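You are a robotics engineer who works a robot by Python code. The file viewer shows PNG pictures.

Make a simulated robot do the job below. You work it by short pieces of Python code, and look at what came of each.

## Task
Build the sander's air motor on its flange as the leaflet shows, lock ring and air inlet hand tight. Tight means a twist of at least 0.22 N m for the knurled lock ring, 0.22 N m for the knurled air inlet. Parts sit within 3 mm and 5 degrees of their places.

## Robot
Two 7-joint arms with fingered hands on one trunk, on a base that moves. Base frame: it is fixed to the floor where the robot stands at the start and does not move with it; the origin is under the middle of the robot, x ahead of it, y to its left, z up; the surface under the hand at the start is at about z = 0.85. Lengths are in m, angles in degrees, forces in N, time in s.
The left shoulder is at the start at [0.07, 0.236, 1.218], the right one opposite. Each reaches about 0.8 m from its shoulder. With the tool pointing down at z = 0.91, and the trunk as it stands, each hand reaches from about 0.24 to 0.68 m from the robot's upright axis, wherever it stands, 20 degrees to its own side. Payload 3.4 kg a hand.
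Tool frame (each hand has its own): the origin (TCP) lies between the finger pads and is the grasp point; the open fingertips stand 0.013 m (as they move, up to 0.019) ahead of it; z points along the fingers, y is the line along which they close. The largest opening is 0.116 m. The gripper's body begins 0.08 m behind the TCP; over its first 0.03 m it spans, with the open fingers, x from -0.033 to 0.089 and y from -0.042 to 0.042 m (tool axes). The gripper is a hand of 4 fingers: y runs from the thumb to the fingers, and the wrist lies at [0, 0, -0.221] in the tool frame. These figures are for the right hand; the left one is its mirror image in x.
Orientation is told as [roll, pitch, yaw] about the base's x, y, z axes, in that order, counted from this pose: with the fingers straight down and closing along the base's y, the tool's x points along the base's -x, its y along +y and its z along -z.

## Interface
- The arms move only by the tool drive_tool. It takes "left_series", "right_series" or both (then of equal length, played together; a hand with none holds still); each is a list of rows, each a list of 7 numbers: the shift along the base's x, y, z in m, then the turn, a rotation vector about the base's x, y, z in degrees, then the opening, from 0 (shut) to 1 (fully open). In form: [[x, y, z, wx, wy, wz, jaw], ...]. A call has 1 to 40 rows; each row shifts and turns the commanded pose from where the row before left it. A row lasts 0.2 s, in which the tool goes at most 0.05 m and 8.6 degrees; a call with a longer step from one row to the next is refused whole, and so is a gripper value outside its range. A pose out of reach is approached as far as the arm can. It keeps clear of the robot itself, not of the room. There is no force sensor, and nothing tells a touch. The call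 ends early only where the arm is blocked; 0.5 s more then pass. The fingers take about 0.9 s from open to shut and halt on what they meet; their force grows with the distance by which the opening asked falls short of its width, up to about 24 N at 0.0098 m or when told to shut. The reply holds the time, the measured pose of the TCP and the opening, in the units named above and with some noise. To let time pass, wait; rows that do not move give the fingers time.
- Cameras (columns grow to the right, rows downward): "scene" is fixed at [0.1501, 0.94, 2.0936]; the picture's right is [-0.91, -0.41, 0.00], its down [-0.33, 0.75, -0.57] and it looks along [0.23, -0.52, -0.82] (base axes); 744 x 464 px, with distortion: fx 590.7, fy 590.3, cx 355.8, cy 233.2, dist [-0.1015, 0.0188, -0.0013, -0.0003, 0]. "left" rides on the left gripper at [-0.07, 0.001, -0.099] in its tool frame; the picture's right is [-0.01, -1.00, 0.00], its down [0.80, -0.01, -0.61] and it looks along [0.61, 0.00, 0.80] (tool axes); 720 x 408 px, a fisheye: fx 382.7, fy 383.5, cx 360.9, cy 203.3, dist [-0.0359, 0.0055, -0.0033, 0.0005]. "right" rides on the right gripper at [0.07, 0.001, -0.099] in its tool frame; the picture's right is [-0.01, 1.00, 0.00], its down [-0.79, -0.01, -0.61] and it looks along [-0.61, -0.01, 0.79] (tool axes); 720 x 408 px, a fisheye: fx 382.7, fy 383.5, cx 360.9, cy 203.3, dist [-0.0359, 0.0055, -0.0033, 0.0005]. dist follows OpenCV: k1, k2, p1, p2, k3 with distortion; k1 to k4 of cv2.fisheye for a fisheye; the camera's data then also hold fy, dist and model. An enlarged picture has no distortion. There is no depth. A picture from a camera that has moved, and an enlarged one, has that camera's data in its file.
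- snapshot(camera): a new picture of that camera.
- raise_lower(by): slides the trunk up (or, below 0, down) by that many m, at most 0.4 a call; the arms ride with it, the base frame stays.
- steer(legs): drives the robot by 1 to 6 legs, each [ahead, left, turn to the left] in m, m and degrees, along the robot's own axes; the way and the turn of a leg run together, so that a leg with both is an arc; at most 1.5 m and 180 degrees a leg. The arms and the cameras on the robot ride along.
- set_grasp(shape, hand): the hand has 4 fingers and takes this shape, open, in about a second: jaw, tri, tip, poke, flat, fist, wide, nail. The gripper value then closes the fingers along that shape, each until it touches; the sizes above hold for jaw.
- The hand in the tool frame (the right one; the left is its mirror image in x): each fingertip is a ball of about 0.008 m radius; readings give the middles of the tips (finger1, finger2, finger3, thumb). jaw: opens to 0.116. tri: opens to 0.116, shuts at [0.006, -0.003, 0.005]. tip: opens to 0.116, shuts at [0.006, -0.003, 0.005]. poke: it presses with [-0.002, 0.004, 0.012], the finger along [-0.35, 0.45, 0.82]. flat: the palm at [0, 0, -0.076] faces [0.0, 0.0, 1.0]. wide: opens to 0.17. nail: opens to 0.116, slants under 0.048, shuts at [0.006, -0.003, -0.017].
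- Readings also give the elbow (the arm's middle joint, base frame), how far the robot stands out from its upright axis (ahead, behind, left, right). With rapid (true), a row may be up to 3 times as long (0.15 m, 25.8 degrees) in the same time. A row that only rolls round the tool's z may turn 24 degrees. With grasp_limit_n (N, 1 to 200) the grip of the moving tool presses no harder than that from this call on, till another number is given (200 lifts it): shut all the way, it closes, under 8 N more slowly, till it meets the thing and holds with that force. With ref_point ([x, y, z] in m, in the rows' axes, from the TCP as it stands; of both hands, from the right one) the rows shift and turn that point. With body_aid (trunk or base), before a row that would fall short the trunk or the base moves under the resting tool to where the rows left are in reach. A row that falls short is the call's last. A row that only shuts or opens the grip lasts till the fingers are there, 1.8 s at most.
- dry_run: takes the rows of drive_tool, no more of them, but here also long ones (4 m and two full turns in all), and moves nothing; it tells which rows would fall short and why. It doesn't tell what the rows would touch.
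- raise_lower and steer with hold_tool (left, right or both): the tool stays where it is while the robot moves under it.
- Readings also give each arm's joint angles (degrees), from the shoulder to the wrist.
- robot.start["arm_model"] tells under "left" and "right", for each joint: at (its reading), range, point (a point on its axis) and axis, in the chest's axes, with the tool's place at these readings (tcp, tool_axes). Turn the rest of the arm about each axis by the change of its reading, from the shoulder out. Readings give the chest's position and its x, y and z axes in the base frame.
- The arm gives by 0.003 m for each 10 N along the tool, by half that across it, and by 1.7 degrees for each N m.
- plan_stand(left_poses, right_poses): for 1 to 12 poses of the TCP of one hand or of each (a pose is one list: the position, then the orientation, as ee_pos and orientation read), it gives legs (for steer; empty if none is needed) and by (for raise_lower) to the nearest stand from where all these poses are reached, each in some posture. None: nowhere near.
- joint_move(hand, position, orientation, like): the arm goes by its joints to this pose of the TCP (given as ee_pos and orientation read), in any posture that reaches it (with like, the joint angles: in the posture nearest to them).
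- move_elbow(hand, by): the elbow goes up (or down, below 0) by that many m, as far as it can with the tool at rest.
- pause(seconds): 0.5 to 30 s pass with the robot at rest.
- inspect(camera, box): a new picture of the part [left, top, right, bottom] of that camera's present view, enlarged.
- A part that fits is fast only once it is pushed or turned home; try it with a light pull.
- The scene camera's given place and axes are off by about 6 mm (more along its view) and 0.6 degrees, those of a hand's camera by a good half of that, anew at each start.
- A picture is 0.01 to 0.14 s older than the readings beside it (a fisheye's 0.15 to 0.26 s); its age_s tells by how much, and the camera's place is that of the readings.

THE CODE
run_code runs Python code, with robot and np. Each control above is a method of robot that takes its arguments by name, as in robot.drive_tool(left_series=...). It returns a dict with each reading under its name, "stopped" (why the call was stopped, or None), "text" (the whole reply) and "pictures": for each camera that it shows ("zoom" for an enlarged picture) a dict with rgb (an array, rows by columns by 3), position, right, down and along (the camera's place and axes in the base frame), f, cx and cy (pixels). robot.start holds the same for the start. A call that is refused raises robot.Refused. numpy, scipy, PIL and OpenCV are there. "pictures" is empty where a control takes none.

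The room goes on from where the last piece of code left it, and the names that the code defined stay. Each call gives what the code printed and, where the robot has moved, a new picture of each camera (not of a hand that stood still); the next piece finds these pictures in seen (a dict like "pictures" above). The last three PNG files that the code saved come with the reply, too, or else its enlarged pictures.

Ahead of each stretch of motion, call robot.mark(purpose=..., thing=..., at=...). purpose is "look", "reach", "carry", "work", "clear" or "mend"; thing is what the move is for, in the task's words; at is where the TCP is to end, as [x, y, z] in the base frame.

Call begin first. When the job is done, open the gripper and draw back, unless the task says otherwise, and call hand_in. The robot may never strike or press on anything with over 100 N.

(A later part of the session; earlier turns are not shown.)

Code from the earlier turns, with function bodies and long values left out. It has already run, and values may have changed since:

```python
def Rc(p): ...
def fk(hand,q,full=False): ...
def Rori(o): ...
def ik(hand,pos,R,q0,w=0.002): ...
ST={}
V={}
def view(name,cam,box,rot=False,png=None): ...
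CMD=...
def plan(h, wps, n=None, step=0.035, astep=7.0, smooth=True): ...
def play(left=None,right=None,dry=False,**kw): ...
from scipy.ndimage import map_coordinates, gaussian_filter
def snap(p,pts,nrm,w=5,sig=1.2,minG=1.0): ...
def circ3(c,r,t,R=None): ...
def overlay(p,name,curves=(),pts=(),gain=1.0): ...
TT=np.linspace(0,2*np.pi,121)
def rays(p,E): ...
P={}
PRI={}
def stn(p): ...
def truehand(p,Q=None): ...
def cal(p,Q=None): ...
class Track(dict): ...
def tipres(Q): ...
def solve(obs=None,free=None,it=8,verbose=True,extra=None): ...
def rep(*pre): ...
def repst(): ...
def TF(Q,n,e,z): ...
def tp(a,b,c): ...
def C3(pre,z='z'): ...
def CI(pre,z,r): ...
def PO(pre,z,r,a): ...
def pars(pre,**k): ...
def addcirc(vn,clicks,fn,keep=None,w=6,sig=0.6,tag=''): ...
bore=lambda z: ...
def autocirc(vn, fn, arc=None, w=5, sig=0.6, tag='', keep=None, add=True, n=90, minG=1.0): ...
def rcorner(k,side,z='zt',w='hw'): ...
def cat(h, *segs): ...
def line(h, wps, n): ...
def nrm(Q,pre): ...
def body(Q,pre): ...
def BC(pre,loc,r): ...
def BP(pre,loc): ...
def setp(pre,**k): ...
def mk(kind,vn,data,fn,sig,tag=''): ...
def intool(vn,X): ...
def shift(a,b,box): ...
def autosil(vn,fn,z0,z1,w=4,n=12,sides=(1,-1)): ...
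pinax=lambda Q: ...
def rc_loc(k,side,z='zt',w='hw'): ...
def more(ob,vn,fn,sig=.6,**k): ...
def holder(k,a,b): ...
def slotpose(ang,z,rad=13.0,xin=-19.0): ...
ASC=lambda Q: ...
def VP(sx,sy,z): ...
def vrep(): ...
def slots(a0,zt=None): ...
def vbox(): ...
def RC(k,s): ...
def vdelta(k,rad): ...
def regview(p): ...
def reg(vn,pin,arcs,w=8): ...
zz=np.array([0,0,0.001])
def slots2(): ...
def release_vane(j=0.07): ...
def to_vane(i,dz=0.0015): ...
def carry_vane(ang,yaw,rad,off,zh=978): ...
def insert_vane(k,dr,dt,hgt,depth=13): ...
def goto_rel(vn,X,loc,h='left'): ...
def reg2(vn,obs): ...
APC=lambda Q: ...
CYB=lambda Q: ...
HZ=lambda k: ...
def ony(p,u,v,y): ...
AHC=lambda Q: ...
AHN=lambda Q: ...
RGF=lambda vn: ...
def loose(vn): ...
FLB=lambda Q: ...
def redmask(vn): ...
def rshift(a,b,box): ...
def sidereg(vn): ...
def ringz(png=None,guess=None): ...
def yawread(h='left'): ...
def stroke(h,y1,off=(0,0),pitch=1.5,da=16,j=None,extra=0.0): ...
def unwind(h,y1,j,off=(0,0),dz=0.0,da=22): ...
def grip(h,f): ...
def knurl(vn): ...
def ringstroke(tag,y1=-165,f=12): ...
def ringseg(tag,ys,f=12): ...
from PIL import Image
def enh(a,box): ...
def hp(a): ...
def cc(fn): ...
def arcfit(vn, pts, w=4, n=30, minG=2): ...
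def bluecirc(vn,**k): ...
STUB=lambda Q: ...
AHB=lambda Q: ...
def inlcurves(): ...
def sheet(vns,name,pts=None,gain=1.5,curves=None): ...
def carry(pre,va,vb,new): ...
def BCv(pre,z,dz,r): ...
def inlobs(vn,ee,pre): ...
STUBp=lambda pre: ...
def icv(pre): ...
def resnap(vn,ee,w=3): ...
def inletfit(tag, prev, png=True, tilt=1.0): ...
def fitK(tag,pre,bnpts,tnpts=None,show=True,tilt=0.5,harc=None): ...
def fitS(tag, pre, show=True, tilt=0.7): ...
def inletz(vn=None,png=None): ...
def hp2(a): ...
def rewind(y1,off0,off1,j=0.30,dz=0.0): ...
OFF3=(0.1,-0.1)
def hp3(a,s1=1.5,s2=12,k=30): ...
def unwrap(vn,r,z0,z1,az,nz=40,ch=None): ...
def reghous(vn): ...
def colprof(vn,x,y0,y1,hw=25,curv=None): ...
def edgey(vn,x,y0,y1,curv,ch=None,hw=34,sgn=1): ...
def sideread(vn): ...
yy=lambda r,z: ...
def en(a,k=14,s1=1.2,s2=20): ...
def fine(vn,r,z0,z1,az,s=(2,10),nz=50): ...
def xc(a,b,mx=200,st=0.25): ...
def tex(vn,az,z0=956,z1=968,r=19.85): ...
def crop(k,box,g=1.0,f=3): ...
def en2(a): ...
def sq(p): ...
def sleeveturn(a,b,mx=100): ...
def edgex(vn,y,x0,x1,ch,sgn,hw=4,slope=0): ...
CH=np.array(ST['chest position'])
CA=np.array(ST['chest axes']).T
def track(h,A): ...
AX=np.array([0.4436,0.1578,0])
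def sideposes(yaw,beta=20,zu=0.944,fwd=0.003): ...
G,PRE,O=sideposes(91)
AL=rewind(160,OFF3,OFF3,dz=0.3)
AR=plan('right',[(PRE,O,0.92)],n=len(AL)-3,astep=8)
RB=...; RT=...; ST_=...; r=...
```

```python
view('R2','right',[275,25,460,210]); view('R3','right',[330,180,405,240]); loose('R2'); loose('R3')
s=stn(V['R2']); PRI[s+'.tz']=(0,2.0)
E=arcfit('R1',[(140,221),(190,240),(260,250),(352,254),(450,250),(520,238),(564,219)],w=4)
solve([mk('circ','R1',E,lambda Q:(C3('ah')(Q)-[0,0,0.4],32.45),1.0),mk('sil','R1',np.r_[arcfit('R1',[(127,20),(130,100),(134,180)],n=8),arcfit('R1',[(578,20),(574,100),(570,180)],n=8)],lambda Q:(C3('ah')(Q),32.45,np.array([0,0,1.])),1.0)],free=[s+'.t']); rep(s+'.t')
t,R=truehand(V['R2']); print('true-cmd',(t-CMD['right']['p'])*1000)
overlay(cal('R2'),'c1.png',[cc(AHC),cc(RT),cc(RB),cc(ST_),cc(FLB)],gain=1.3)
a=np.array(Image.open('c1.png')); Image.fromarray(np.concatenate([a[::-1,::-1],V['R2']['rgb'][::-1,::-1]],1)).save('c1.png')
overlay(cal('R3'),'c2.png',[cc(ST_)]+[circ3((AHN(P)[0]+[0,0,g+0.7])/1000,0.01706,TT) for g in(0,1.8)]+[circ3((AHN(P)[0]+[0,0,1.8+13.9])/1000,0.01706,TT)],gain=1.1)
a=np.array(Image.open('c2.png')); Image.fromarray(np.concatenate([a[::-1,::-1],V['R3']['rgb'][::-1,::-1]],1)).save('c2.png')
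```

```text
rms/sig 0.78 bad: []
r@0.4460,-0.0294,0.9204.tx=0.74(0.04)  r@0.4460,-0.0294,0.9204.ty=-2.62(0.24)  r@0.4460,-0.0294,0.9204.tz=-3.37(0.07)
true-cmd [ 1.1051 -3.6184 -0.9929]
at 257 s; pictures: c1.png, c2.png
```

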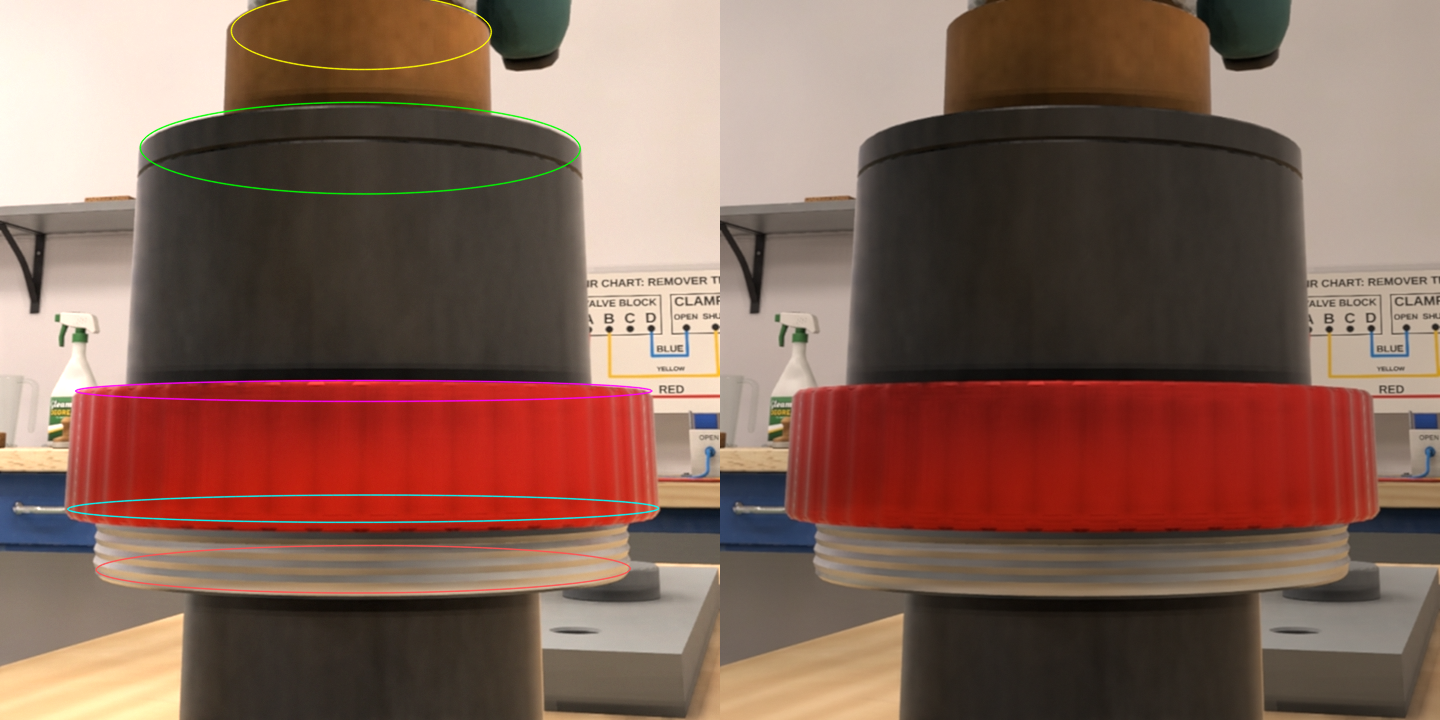

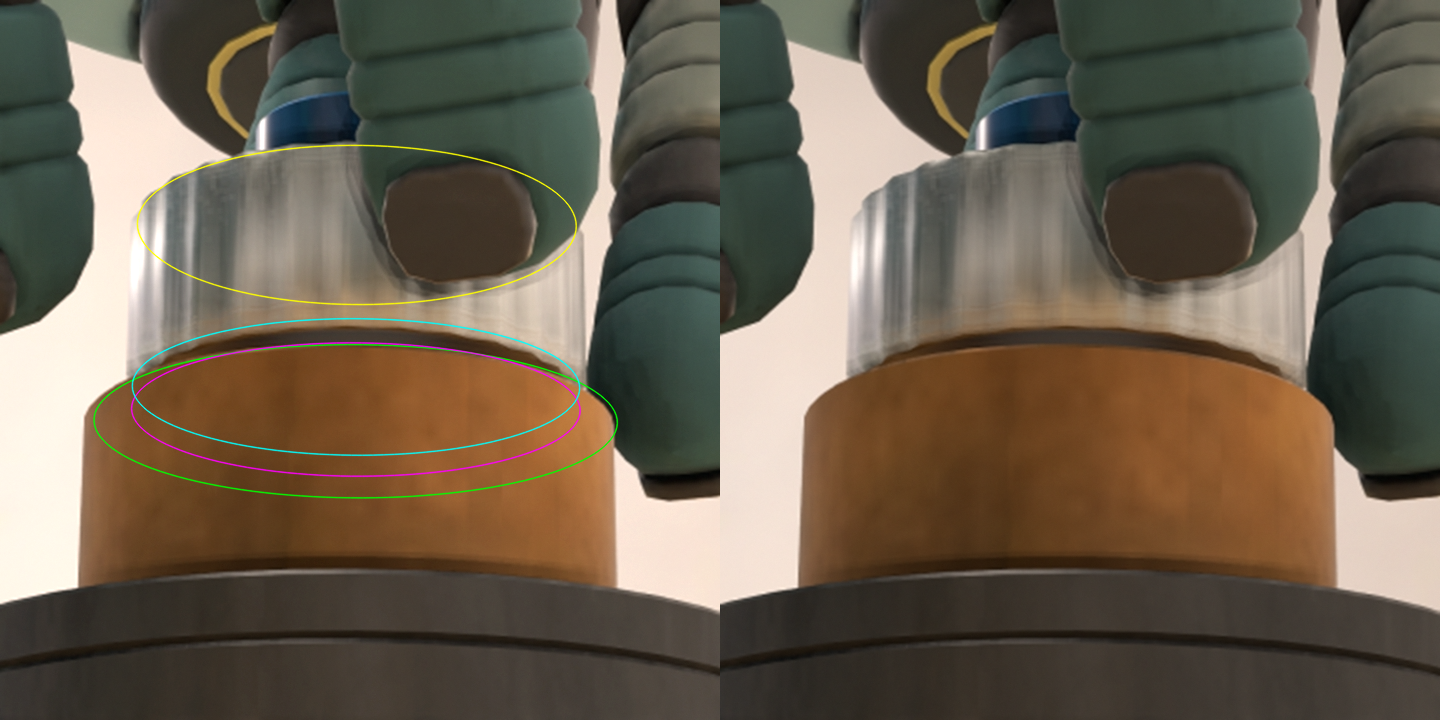

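```python
G2=G+np.array([-1.0,2.8,1.0])/1000
AR=plan('right',[(G2,None,0.85)],step=0.022)
r=play(right=AR,dry=True)
if 'every row' in r['text']:
    robot.mark(purpose='reach',thing='housing (to hold it against the air inlet\'s twist)',at=[float(x) for x in G2])
    r=play(right=AR)
    if not r['stopped']:
        r=play(plan('left',[(None,None,0)]),plan('right',[(None,None,0)]),grasp_limit_n=18)
    view('R4','right',[230,130,510,408],png='c1.png',rot=True); view('K8a','left',[275,95,445,265],png='c2.png'); yawread(); yawread('right')
```

```text
every row is in reach
right [0.4422, 0.1515, 0.9275] [0.1, -69.9, 91.0] gap 0.0969 q [41.1, 50.6, -81.4, 120.8, 107.1, -21.6, -153.9] t 258.8
   tips [[0.0191, 0.0569, 0.0053], [-0.0194, 0.0572, 0.0049], [-0.0193, -0.0571, 0.0045], [0.0196, -0.0586, 0.004]] chest [0.1283, 0.0981, 1.2174]
   cmd [0.4427 0.1524 0.9289] [  0. -70.  91.] err mm [-0.5 -0.9 -1.4]
["right joints allow a turn about the tool's z of: [360.0, -20.0]"]
left [0.4433, 0.1575, 0.9864] [0.1, -0.2, 160.2] gap 0.0111 q [78.5, 33.2, -82.2, 128.9, -96.5, 97.1, 164.7] t 261.1
   tips [[-0.0191, 0.011, 0.0036], [0.0188, 0.0129, 0.0038], [0.019, -0.0123, 0.0041], [-0.0199, -0.0079, 0.0015]] chest [0.1287, 0.0979, 1.2174]
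   cmd [0.4433 0.1568 0.9895] [  0.   0. 160.] err mm [ 0.   0.7 -3.1]
right [0.4427, 0.1514, 0.9279] [0.0, -69.8, 91.0] gap 0.0665 q [41.4, 50.6, -81.6, 120.9, 106.7, -21.5, -153.3] t 261.1
   tips [[0.0194, 0.0429, 0.0045], [-0.0197, 0.0365, 0.0055], [-0.0192, -0.0379, 0.0048], [0.0189, -0.0447, 0.0041]] chest [0.1287, 0.0979, 1.2174]
   cmd [0.4427 0.1524 0.9289] [  0. -70.  91.] err mm [-0. -1. -1.]
["left joints allow a turn about the tool's z of: [330.0, -10.0]", "right joints allow a turn about the tool's z of: [360.0, -20.0]"]
orientation - command (deg) [-0.1   0.04  0.  ]
orientation - command (deg) [ 0.14 -0.17  0.07]
at 261 s; pictures: scene, right, left, c1.png, c2.png
```

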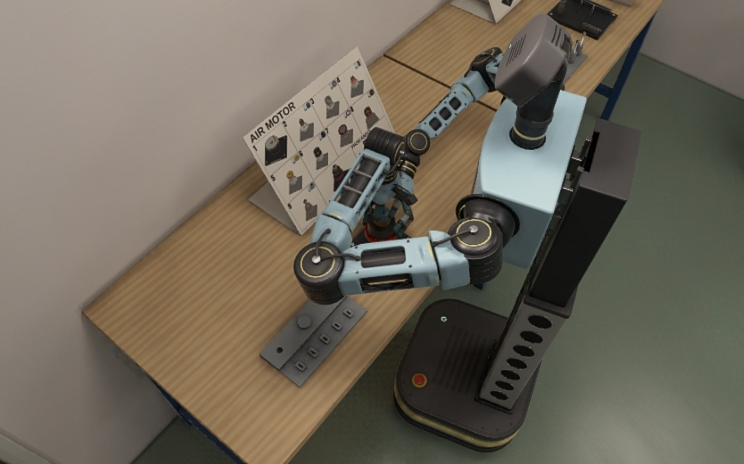

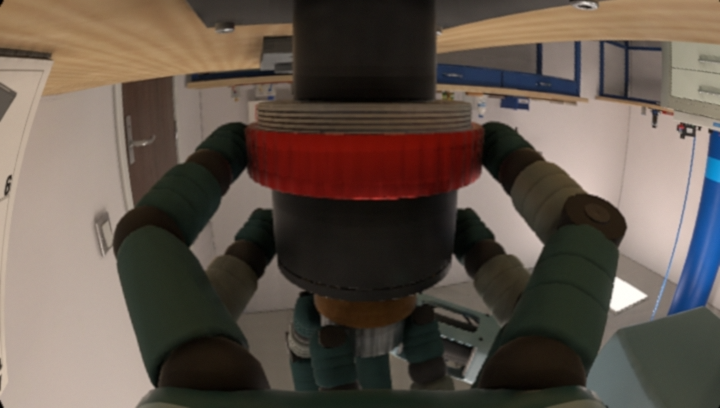

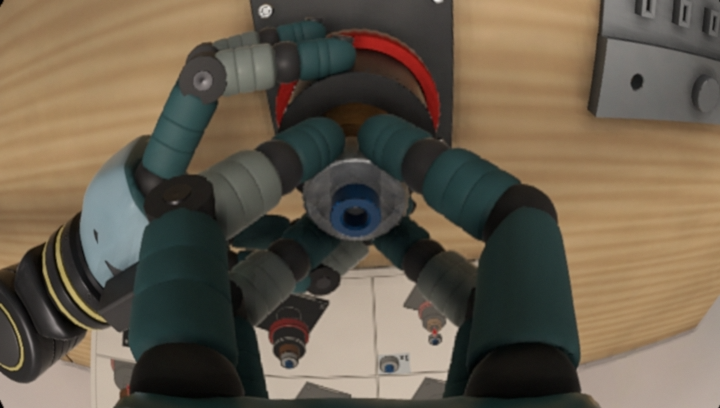

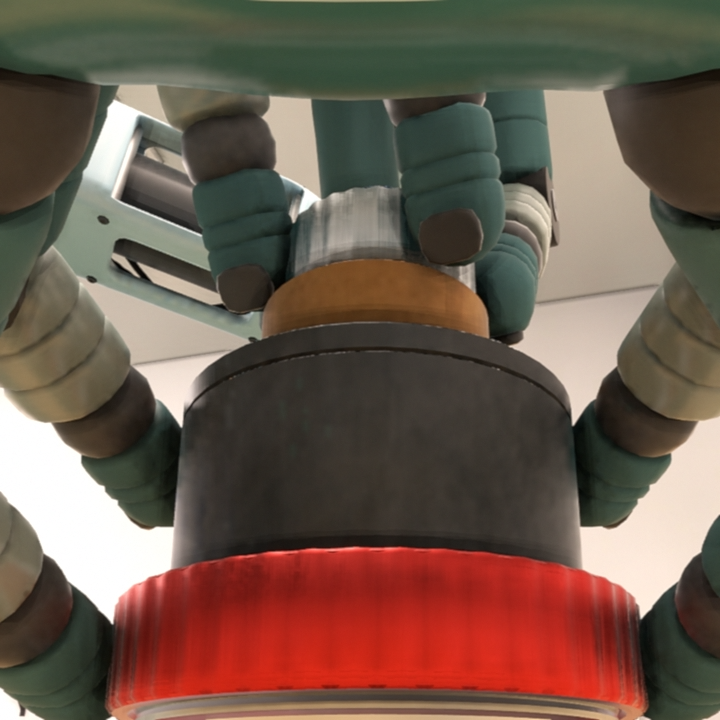

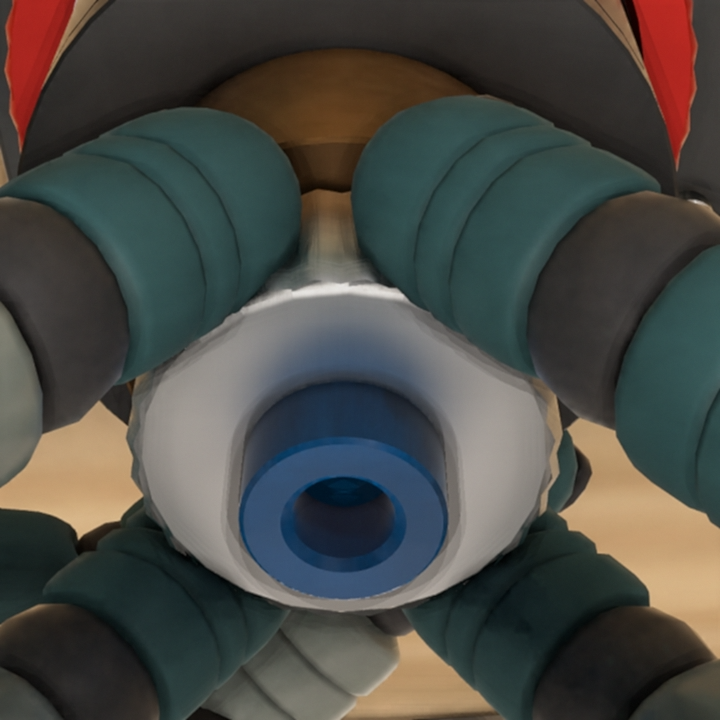

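```python
def sidev(tag):
    p=view(tag,'right',[320,285,410,375]); return p['rgb']
def report(tag,prevL,prevR):
    view(tag+'L','left',[275,95,445,265]); sidev(tag+'R')
    Image.fromarray(np.concatenate([V[prevR]['rgb'][::-1,::-1],V[tag+'R']['rgb'][::-1,::-1]],1)).save('c1.png')
    Image.fromarray(np.concatenate([np.concatenate([crop(k,(230,240,460,320)),crop(k,(230,555,460,635))],1) for k in(prevL,tag+'L')],0)).save('c2.png')
    print('left',end=' '); l=[yawread() for i in range(2)]; print('right',end=' '); yawread('right')
sidev('S0R')
A=stroke('left',-165,OFF3,pitch=1.35,da=20); r=play(A,dry=True)
if 'every row' in r['text']:
    robot.mark(purpose='work',thing='air inlet',at=[float(x) for x in CMD['left']['p']-0.7*zz])
    r=play(stroke('left',-20,OFF3,pitch=1.35,da=20)); report('S1','K8a','S0R')
```

```text
every row is in reach
left [0.4419, 0.158, 0.9849] [-0.3, -0.1, -19.9] gap 0.0103 q [83.4, 33.6, -86.5, 129.0, -94.6, 93.1, -14.8] t 263.7
   tips [[-0.0192, 0.0099, 0.0033], [0.0193, 0.0111, 0.0029], [0.0191, -0.0124, 0.0031], [-0.0195, -0.0064, 0.0019]] chest [0.1298, 0.0987, 1.2182]
   cmd [0.4435 0.1569 0.9888] [  0.   0. -20.] err mm [-1.6  1.1 -3.9]
["left joints allow a turn about the tool's z of: [150.0, -190.0]"]
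left orientation - command (deg) [-0.12  0.15  0.08]
orientation - command (deg) [-0.12  0.15  0.08]
right orientation - command (deg) [ 0.18 -0.24 -0.02]
at 264 s; pictures: scene, left, c1.png, c2.png
```

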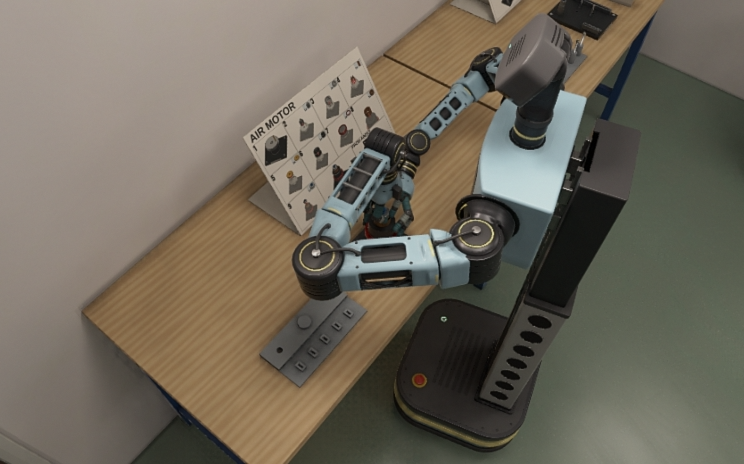

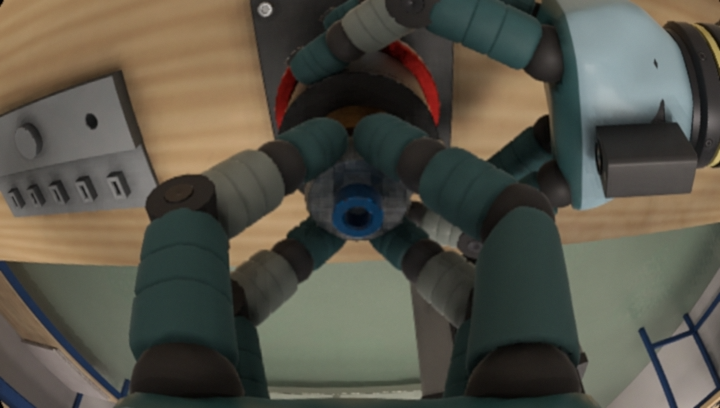

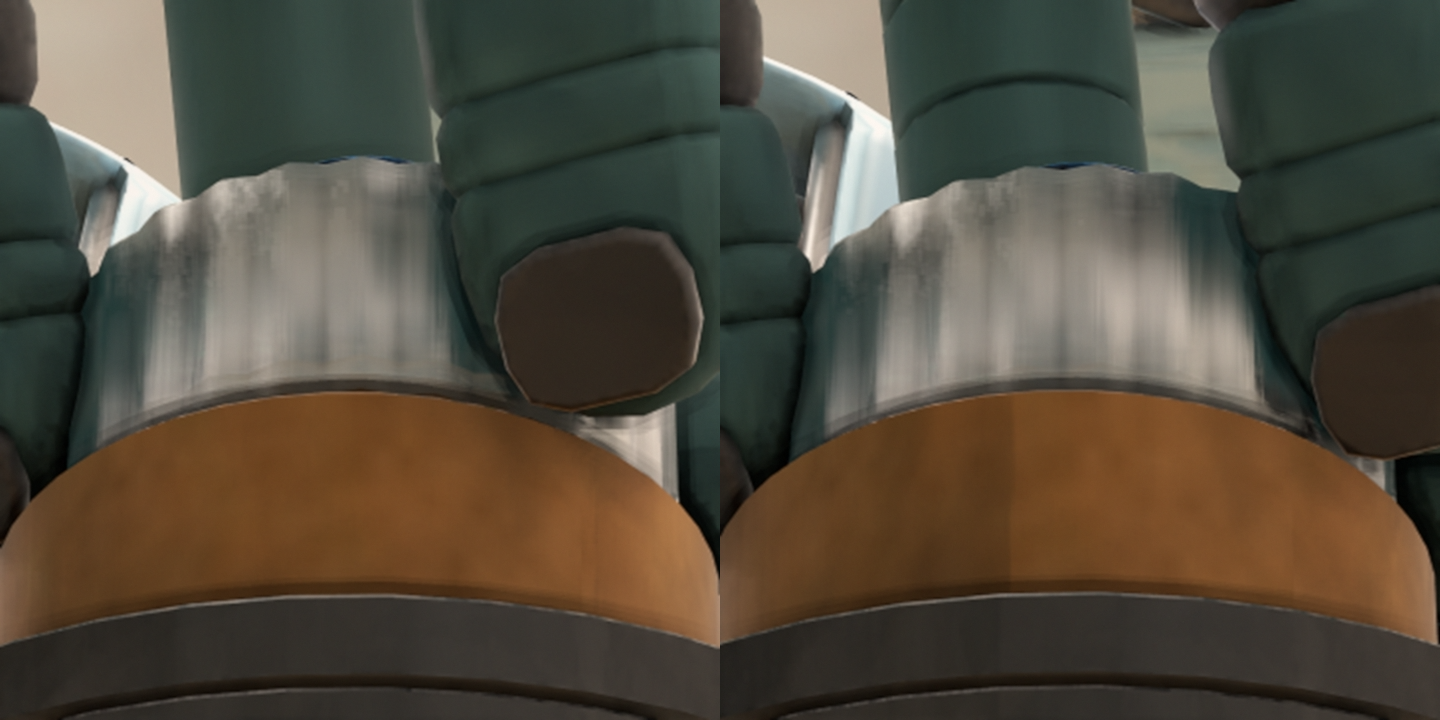

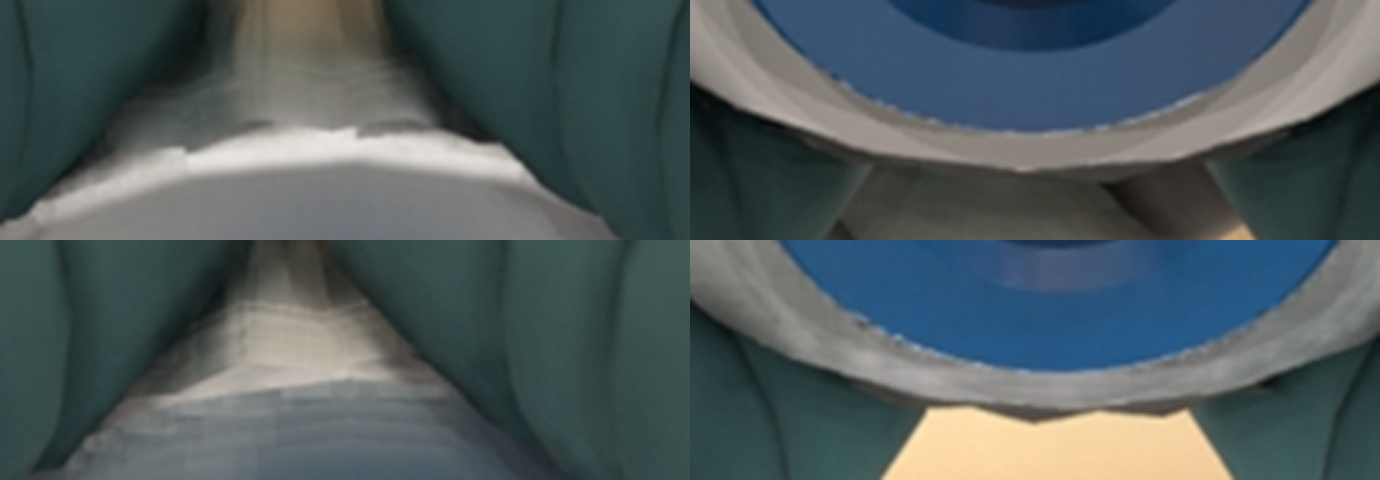

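```python
def topgap(vn,png=None):
    # inlet's upper outline against the housing's upper outline, seen from below
    loose(vn); s=stn(V[vn]); PRI[s+'.tz']=(-1.5,2.0); a=V[vn]['rgb']
    xs=np.arange(120,600,12.); P0=np.stack([xs,123-(xs-350)**2/2600],1); E=snap(V[vn],P0,np.tile([0,1.],(len(xs),1)),w=9)
    solve([mk('circ',vn,E,lambda Q:(C3('ah')(Q)-[0,0,0.4],32.45),1.0)],free=[s+'.t'],verbose=False)
    q=cal(vn); g=gaussian_filter(a.astype(float),(1.2,1.2,0)); pts=[]
    for x in range(330,470,3):
        col=g[470:600,x,0]; d=np.gradient(col); j=int(np.argmin(d)); pts.append((x,470+j))
    pts=np.array(pts,float); c=AHN(P)[0]; t=q['position']*1000; D=rays(q,pts)@Rc(q).T
    o=t[:2]-c[:2]; A_=(D[:,:2]**2).sum(1); B_=2*D[:,:2]@o; C_=o@o-17.06**2; ss=(-B_-np.sqrt(B_**2-4*A_*C_))/(2*A_); z=t[2]+ss*D[:,2]-13.9-c[2]
    print(vn,'gap %.2f (spread %.2f)'%(np.median(z),np.percentile(z,75)-np.percentile(z,25)))
    if png: overlay(q,png,[cc(AHC),cc(ST_),circ3((c+[0,0,np.median(z)+13.9])/1000,0.01706,TT)],[pts,E])
    return np.median(z)
topgap('S0R'); topgap('S1R')
robot.mark(purpose='work',thing='air inlet',at=[float(x) for x in CMD['left']['p']])
r=play(stroke('left',-165,OFF3,pitch=0,da=20)); report('S2','K8a','S1R'); topgap('S2R','c3.png')
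```

```text
S0R gap 1.92 (spread 0.22)
S1R gap 1.41 (spread 0.18)
left [0.4432, 0.1575, 0.9851] [-0.1, 0.2, -164.5] gap 0.0106 q [85.1, 33.3, -88.4, 128.8, -94.1, 91.8, -159.1] t 268.1
   tips [[-0.0192, 0.0099, 0.0033], [0.0193, 0.0111, 0.0029], [0.0191, -0.0124, 0.0031], [-0.0205, -0.0059, 0.0021]] chest [0.1284, 0.0981, 1.2194]
   cmd [0.4433 0.1567 0.9888] [   0.    0. -165.] err mm [-0.1  0.8 -3.7]
["left joints allow a turn about the tool's z of: [10.0, -330.0]"]
left orientation - command (deg) [ 0.13 -0.22  0.53]
orientation - command (deg) [ 0.13 -0.22  0.53]
right orientation - command (deg) [ 0.15 -0.   -0.13]
S2R gap 1.52 (spread 0.24)
at 268 s; pictures: scene, left, c1.png, c2.png, c3.png
```

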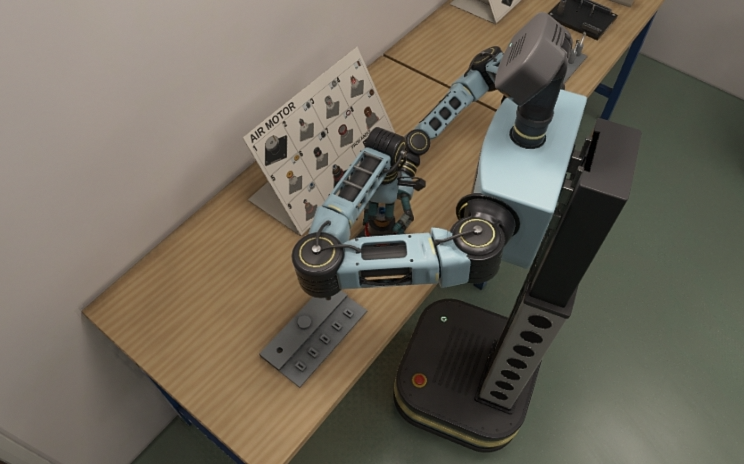

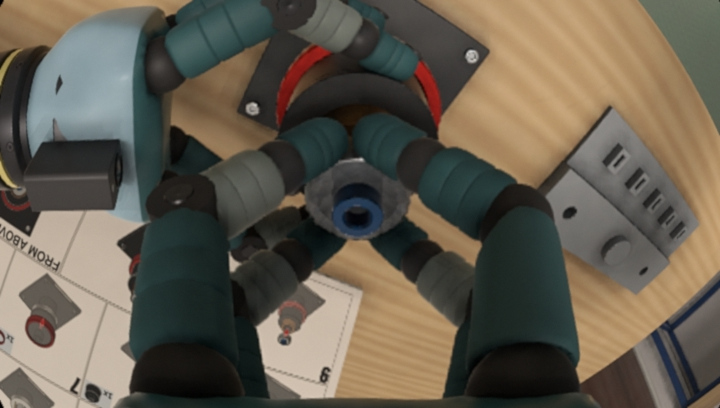

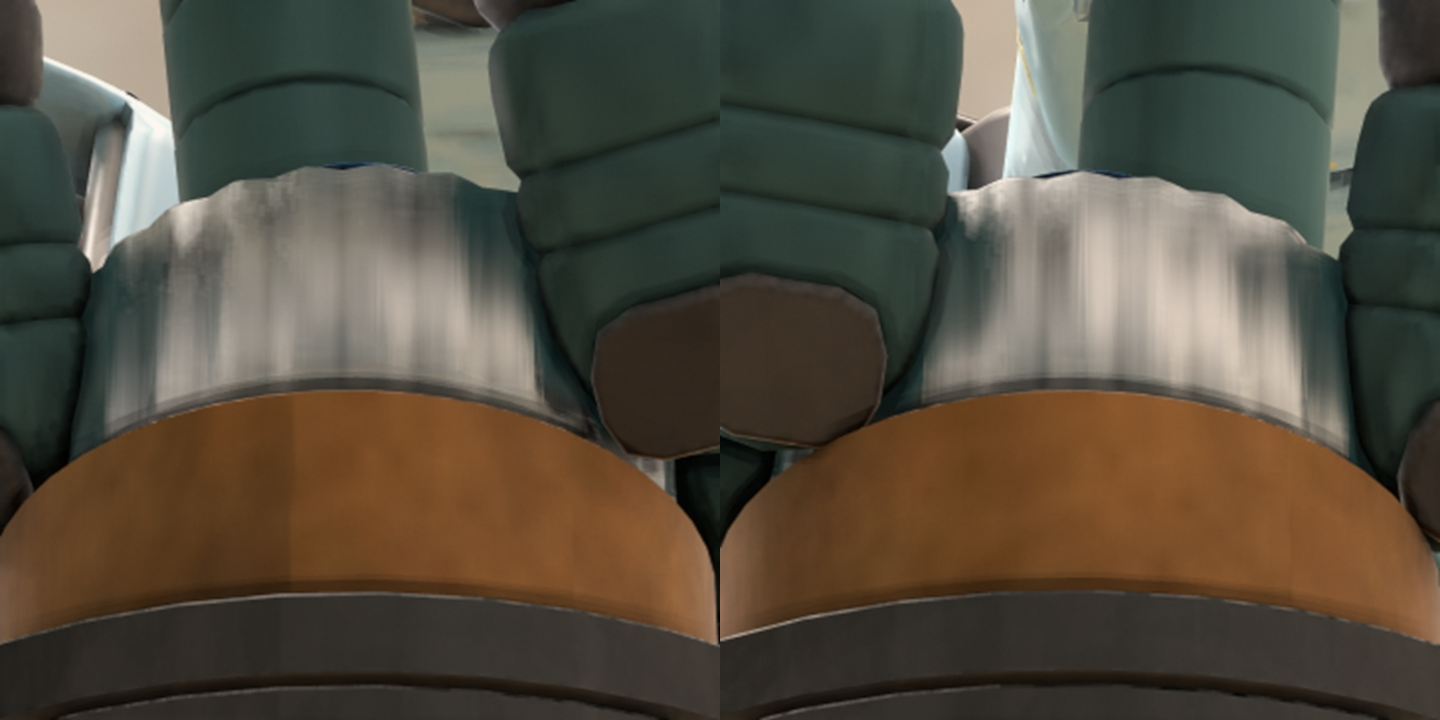

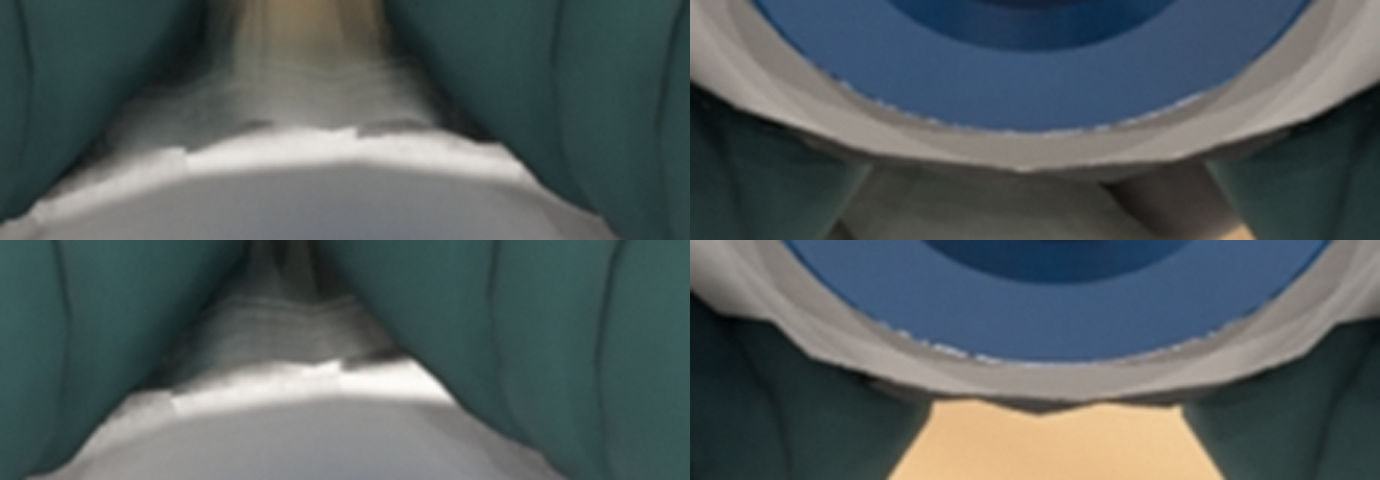

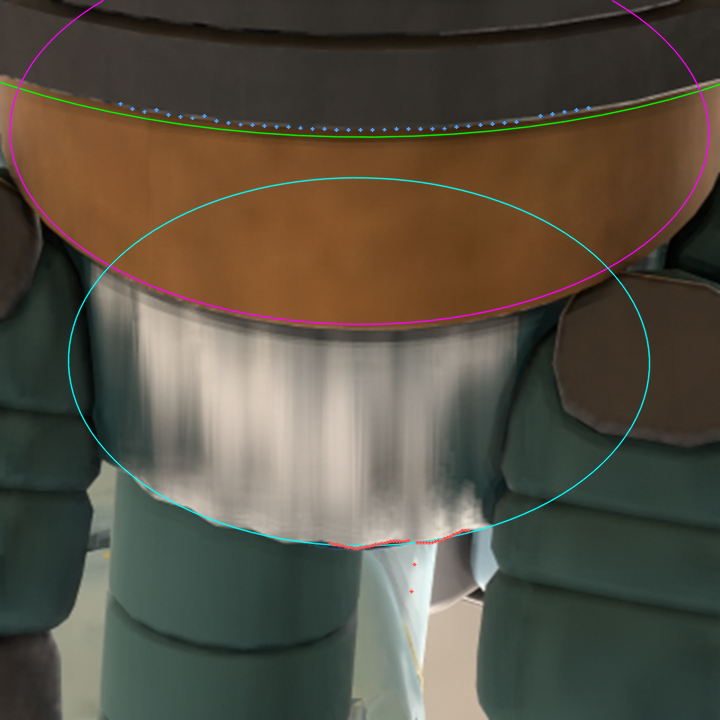

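```python
OFF4=(-0.6,-0.1)
robot.mark(purpose='work',thing='air inlet',at=[float(x) for x in CMD['left']['p']+1.2*zz])
A=rewind(160,OFF3,OFF4,dz=1.5)
r=play(np.r_[A,[np.r_[A[-1,:6],0]]],grasp_limit_n=18)
report('S3','S2L','S2R')
r=play(stroke('left',-20,OFF4,pitch=0.6,da=20)); report('S4','S3L','S3R')
def topdiff(vn):
    a=V[vn]['rgb']; g=gaussian_filter(a.astype(float),(1.2,1.2,0))
    xs=np.arange(150,560,12.); E=snap(V[vn],np.stack([xs,126-(xs-350)**2/2600],1),np.tile([0,1.],(len(xs),1)),w=9); h=np.median(E[:,1]+(E[:,0]-350)**2/2600)
    pts=np.array([(x,500+int(np.argmin(np.gradient(g[500:575,x,0])))) for x in range(290,440,2)],float); y=np.median(pts[:,1]+(pts[:,0]-355)**2/800)
    print(vn,'housing %.1f inlet %.1f diff %.1f'%(h,y,y-h)); return y-h
for k in ('S0R','S1R','S2R','S3R','S4R'): topdiff(k)
```

```text
left [0.4419, 0.1575, 0.9863] [0.2, -0.3, 160.2] gap 0.0114 q [78.9, 33.0, -82.0, 128.7, -95.9, 97.2, 164.9] t 274.2
   tips [[-0.0191, 0.0119, 0.0038], [0.0188, 0.0124, 0.0036], [0.0187, -0.0117, 0.0041], [-0.0206, -0.0086, 0.003]] chest [0.1299, 0.0991, 1.2158]
   cmd [0.4439 0.1565 0.9903] [  0.   0. 160.] err mm [-2.  1. -4.]
["left joints allow a turn about the tool's z of: [330.0, -10.0]"]
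left orientation - command (deg) [-0.09  0.12  0.26]
orientation - command (deg) [-0.09  0.12  0.26]
right orientation - command (deg) [ 0.15 -0.   -0.07]
left [0.4415, 0.1578, 0.9861] [0.0, 0.2, -19.6] gap 0.0096 q [83.0, 33.4, -86.5, 128.9, -94.8, 93.4, -14.3] t 277.3
   tips [[-0.0191, 0.0119, 0.0038], [0.0194, 0.01, 0.0039], [0.0187, -0.011, 0.0039], [-0.0206, -0.0086, 0.003]] chest [0.1296, 0.0991, 1.2201]
   cmd [0.4429 0.1571 0.99  ] [  0.   0. -20.] err mm [-1.4  0.7 -3.9]
["left joints allow a turn about the tool's z of: [150.0, -190.0]"]
left orientation - command (deg) [0.11 0.31 0.41]
orientation - command (deg) [0.11 0.31 0.41]
right orientation - command (deg) [ 0.16 -0.07 -0.07]
S0R housing 124.7 inlet 560.0 diff 435.3
S1R housing 127.8 inlet 553.0 diff 425.2
S2R housing 129.4 inlet 545.3 diff 415.9
S3R housing 127.2 inlet 545.1 diff 417.8
S4R housing 128.8 inlet 537.1 diff 408.2
at 277 s; pictures: scene, left, c1.png, c2.png
```

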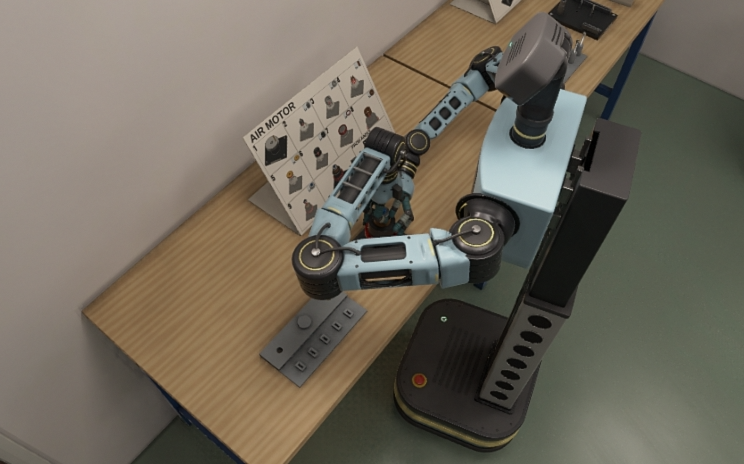

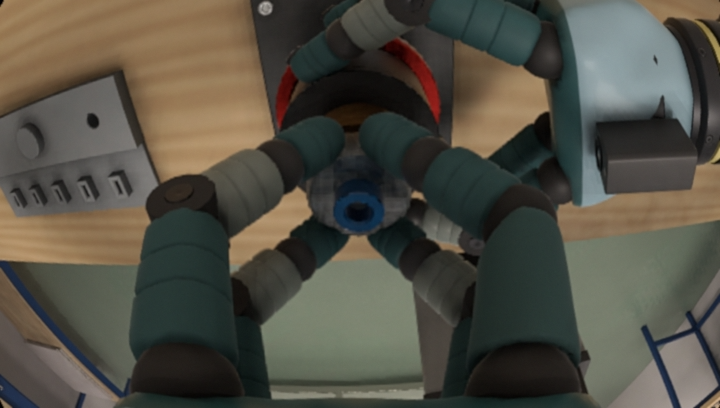

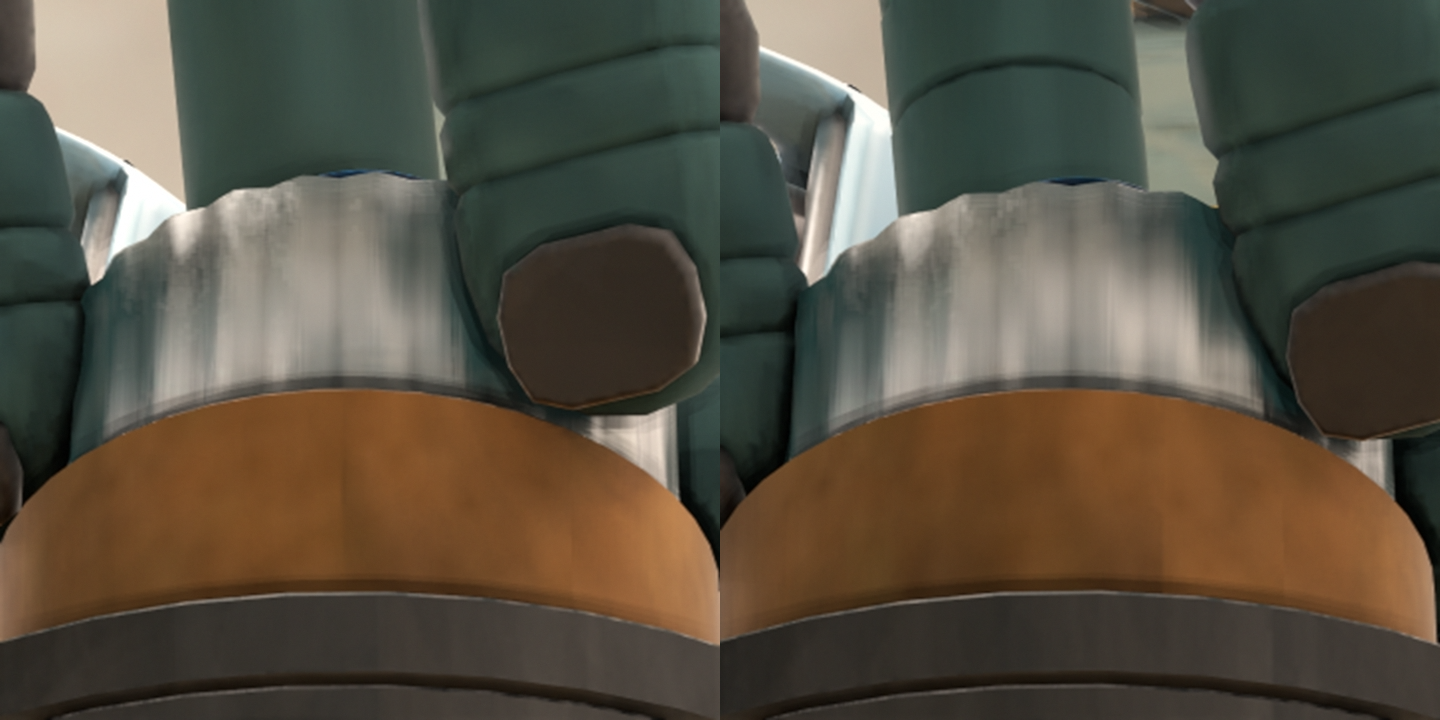

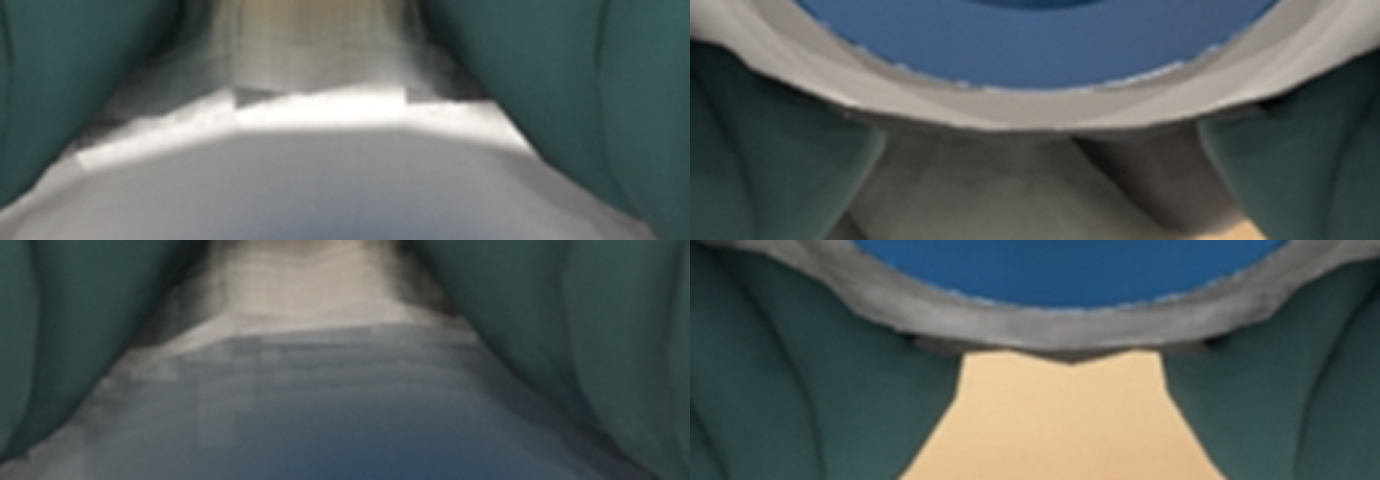

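```python
robot.mark(purpose='work',thing='air inlet',at=[float(x) for x in CMD['left']['p']])
r=play(stroke('left',-165,OFF4,pitch=0.3,da=18)); report('S5','S3L','S4R'); topdiff('S5R')
```

```text
left [0.4424, 0.1571, 0.9859] [0.2, 0.0, -164.5] gap 0.008 q [84.8, 33.6, -88.1, 129.0, -94.2, 91.8, -159.2] t 279.8
   tips [[-0.0188, 0.0116, 0.004], [0.0194, 0.0082, 0.0042], [0.0186, -0.0101, 0.0035], [-0.021, -0.0087, 0.0029]] chest [0.1298, 0.0986, 1.2201]
   cmd [0.444  0.1569 0.9899] [   0.    0. -165.] err mm [-1.6  0.2 -4. ]
["left joints allow a turn about the tool's z of: [10.0, -330.0]"]
left orientation - command (deg) [-0.12 -0.23  0.46]
orientation - command (deg) [-0.12 -0.23  0.46]
right orientation - command (deg) [ 0.14 -0.04 -0.11]
S5R housing 129.5 inlet 525.0 diff 395.5
at 280 s; pictures: scene, left, c1.png, c2.png
```

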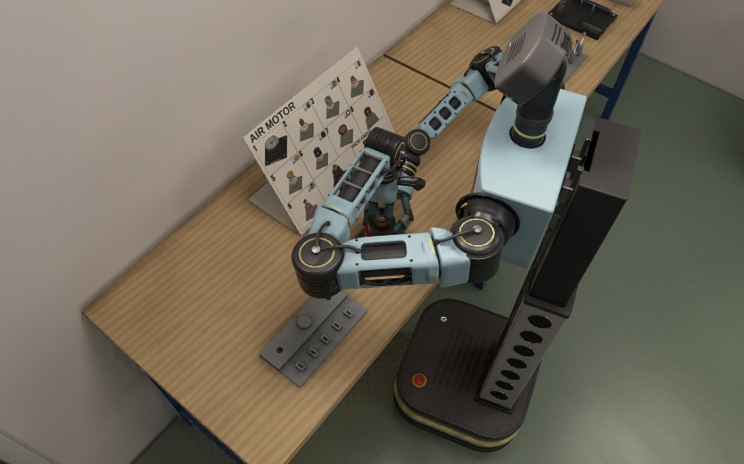

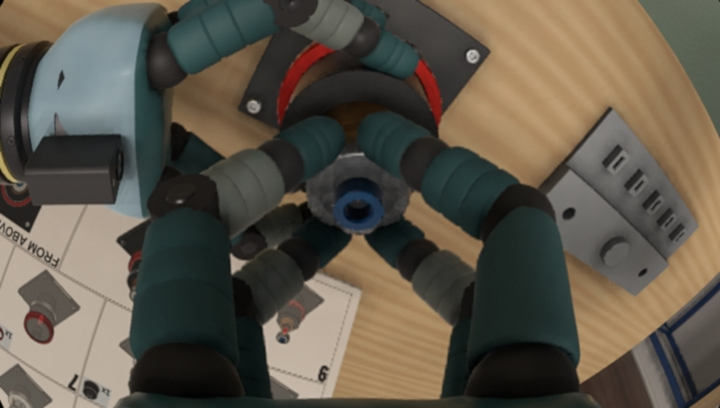

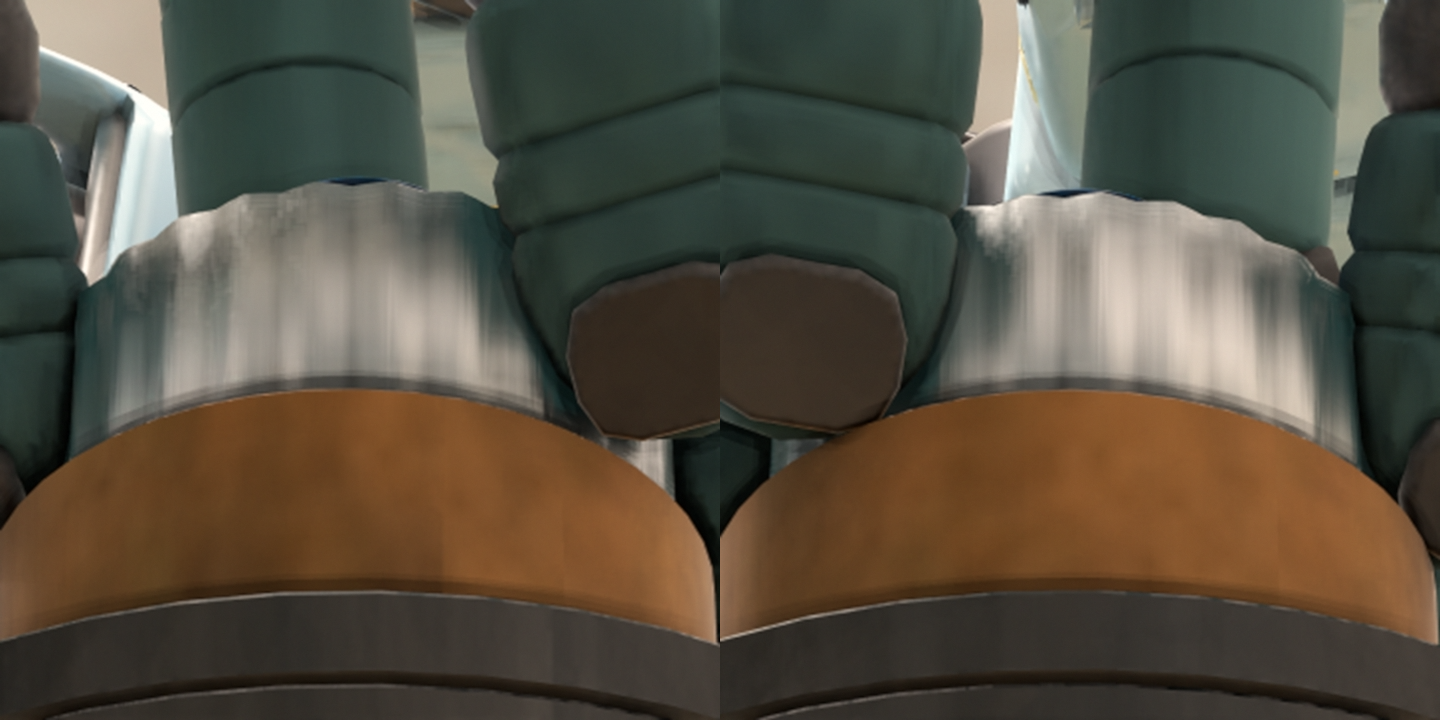

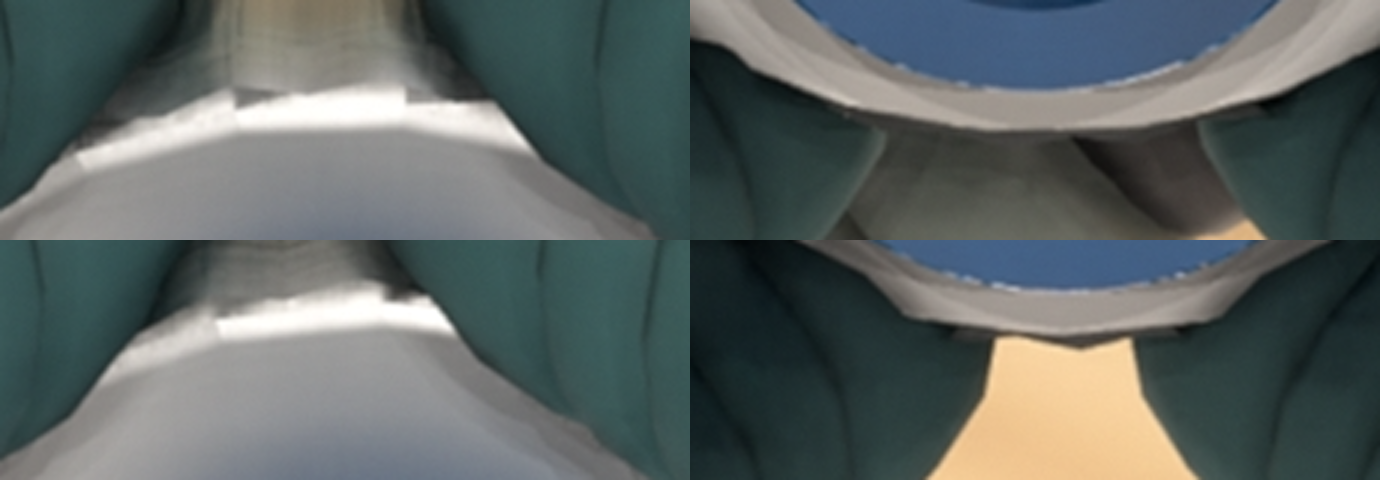

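```python
OFF5=(0.0,-0.1)
robot.mark(purpose='work',thing='air inlet',at=[float(x) for x in CMD['left']['p']])
A=rewind(160,OFF4,OFF5,dz=0.0)
r=play(np.r_[A,[np.r_[A[-1,:6],0]]],grasp_limit_n=18)
report('S6','S5L','S5R'); topdiff('S6R')
r=play(stroke('left',160-83.6,OFF5,pitch=0.3,da=17)); report('S7','S6L','S6R'); topdiff('S7R')
```

```text
left [0.4413, 0.1585, 0.988] [-0.1, -0.4, 160.1] gap 0.0072 q [78.6, 33.0, -82.4, 128.9, -96.5, 97.2, 164.9] t 285.9
   tips [[-0.0188, 0.0128, 0.0036], [0.0191, 0.0169, 0.0056], [0.0187, -0.0137, 0.0043], [-0.0182, -0.009, 0.0052]] chest [0.1287, 0.1005, 1.2207]
   cmd [0.4434 0.1567 0.9899] [  0.   0. 160.] err mm [-2.1  1.8 -1.9]
["left joints allow a turn about the tool's z of: [330.0, -10.0]"]
left orientation - command (deg) [0.12 0.07 0.09]
orientation - command (deg) [0.12 0.07 0.09]
right orientation - command (deg) [ 0.12 -0.04 -0.08]
S6R housing 128.7 inlet 530.1 diff 401.3
left [0.4415, 0.1582, 0.9867] [0.2, -0.5, 76.9] gap 0.0045 q [80.6, 32.7, -84.2, 128.6, -95.8, 95.9, 82.1] t 287.7
   tips [[-0.0192, 0.0069, 0.0033], [0.0194, 0.0079, 0.0029], [0.0185, -0.0098, 0.0023], [-0.0211, -0.0019, 0.001]] chest [0.1286, 0.1001, 1.2207]
   cmd [0.4433 0.1569 0.9898] [ 0.   0.  76.4] err mm [-1.8  1.3 -3.1]
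["left joints allow a turn about the tool's z of: [250.0, -90.0]"]
left orientation - command (deg) [0.37 0.08 0.42]
orientation - command (deg) [0.37 0.08 0.42]
right orientation - command (deg) [ 0.03 -0.03 -0.28]
S7R housing 131.8 inlet 526.4 diff 394.6
at 288 s; pictures: scene, left, c1.png, c2.png
```

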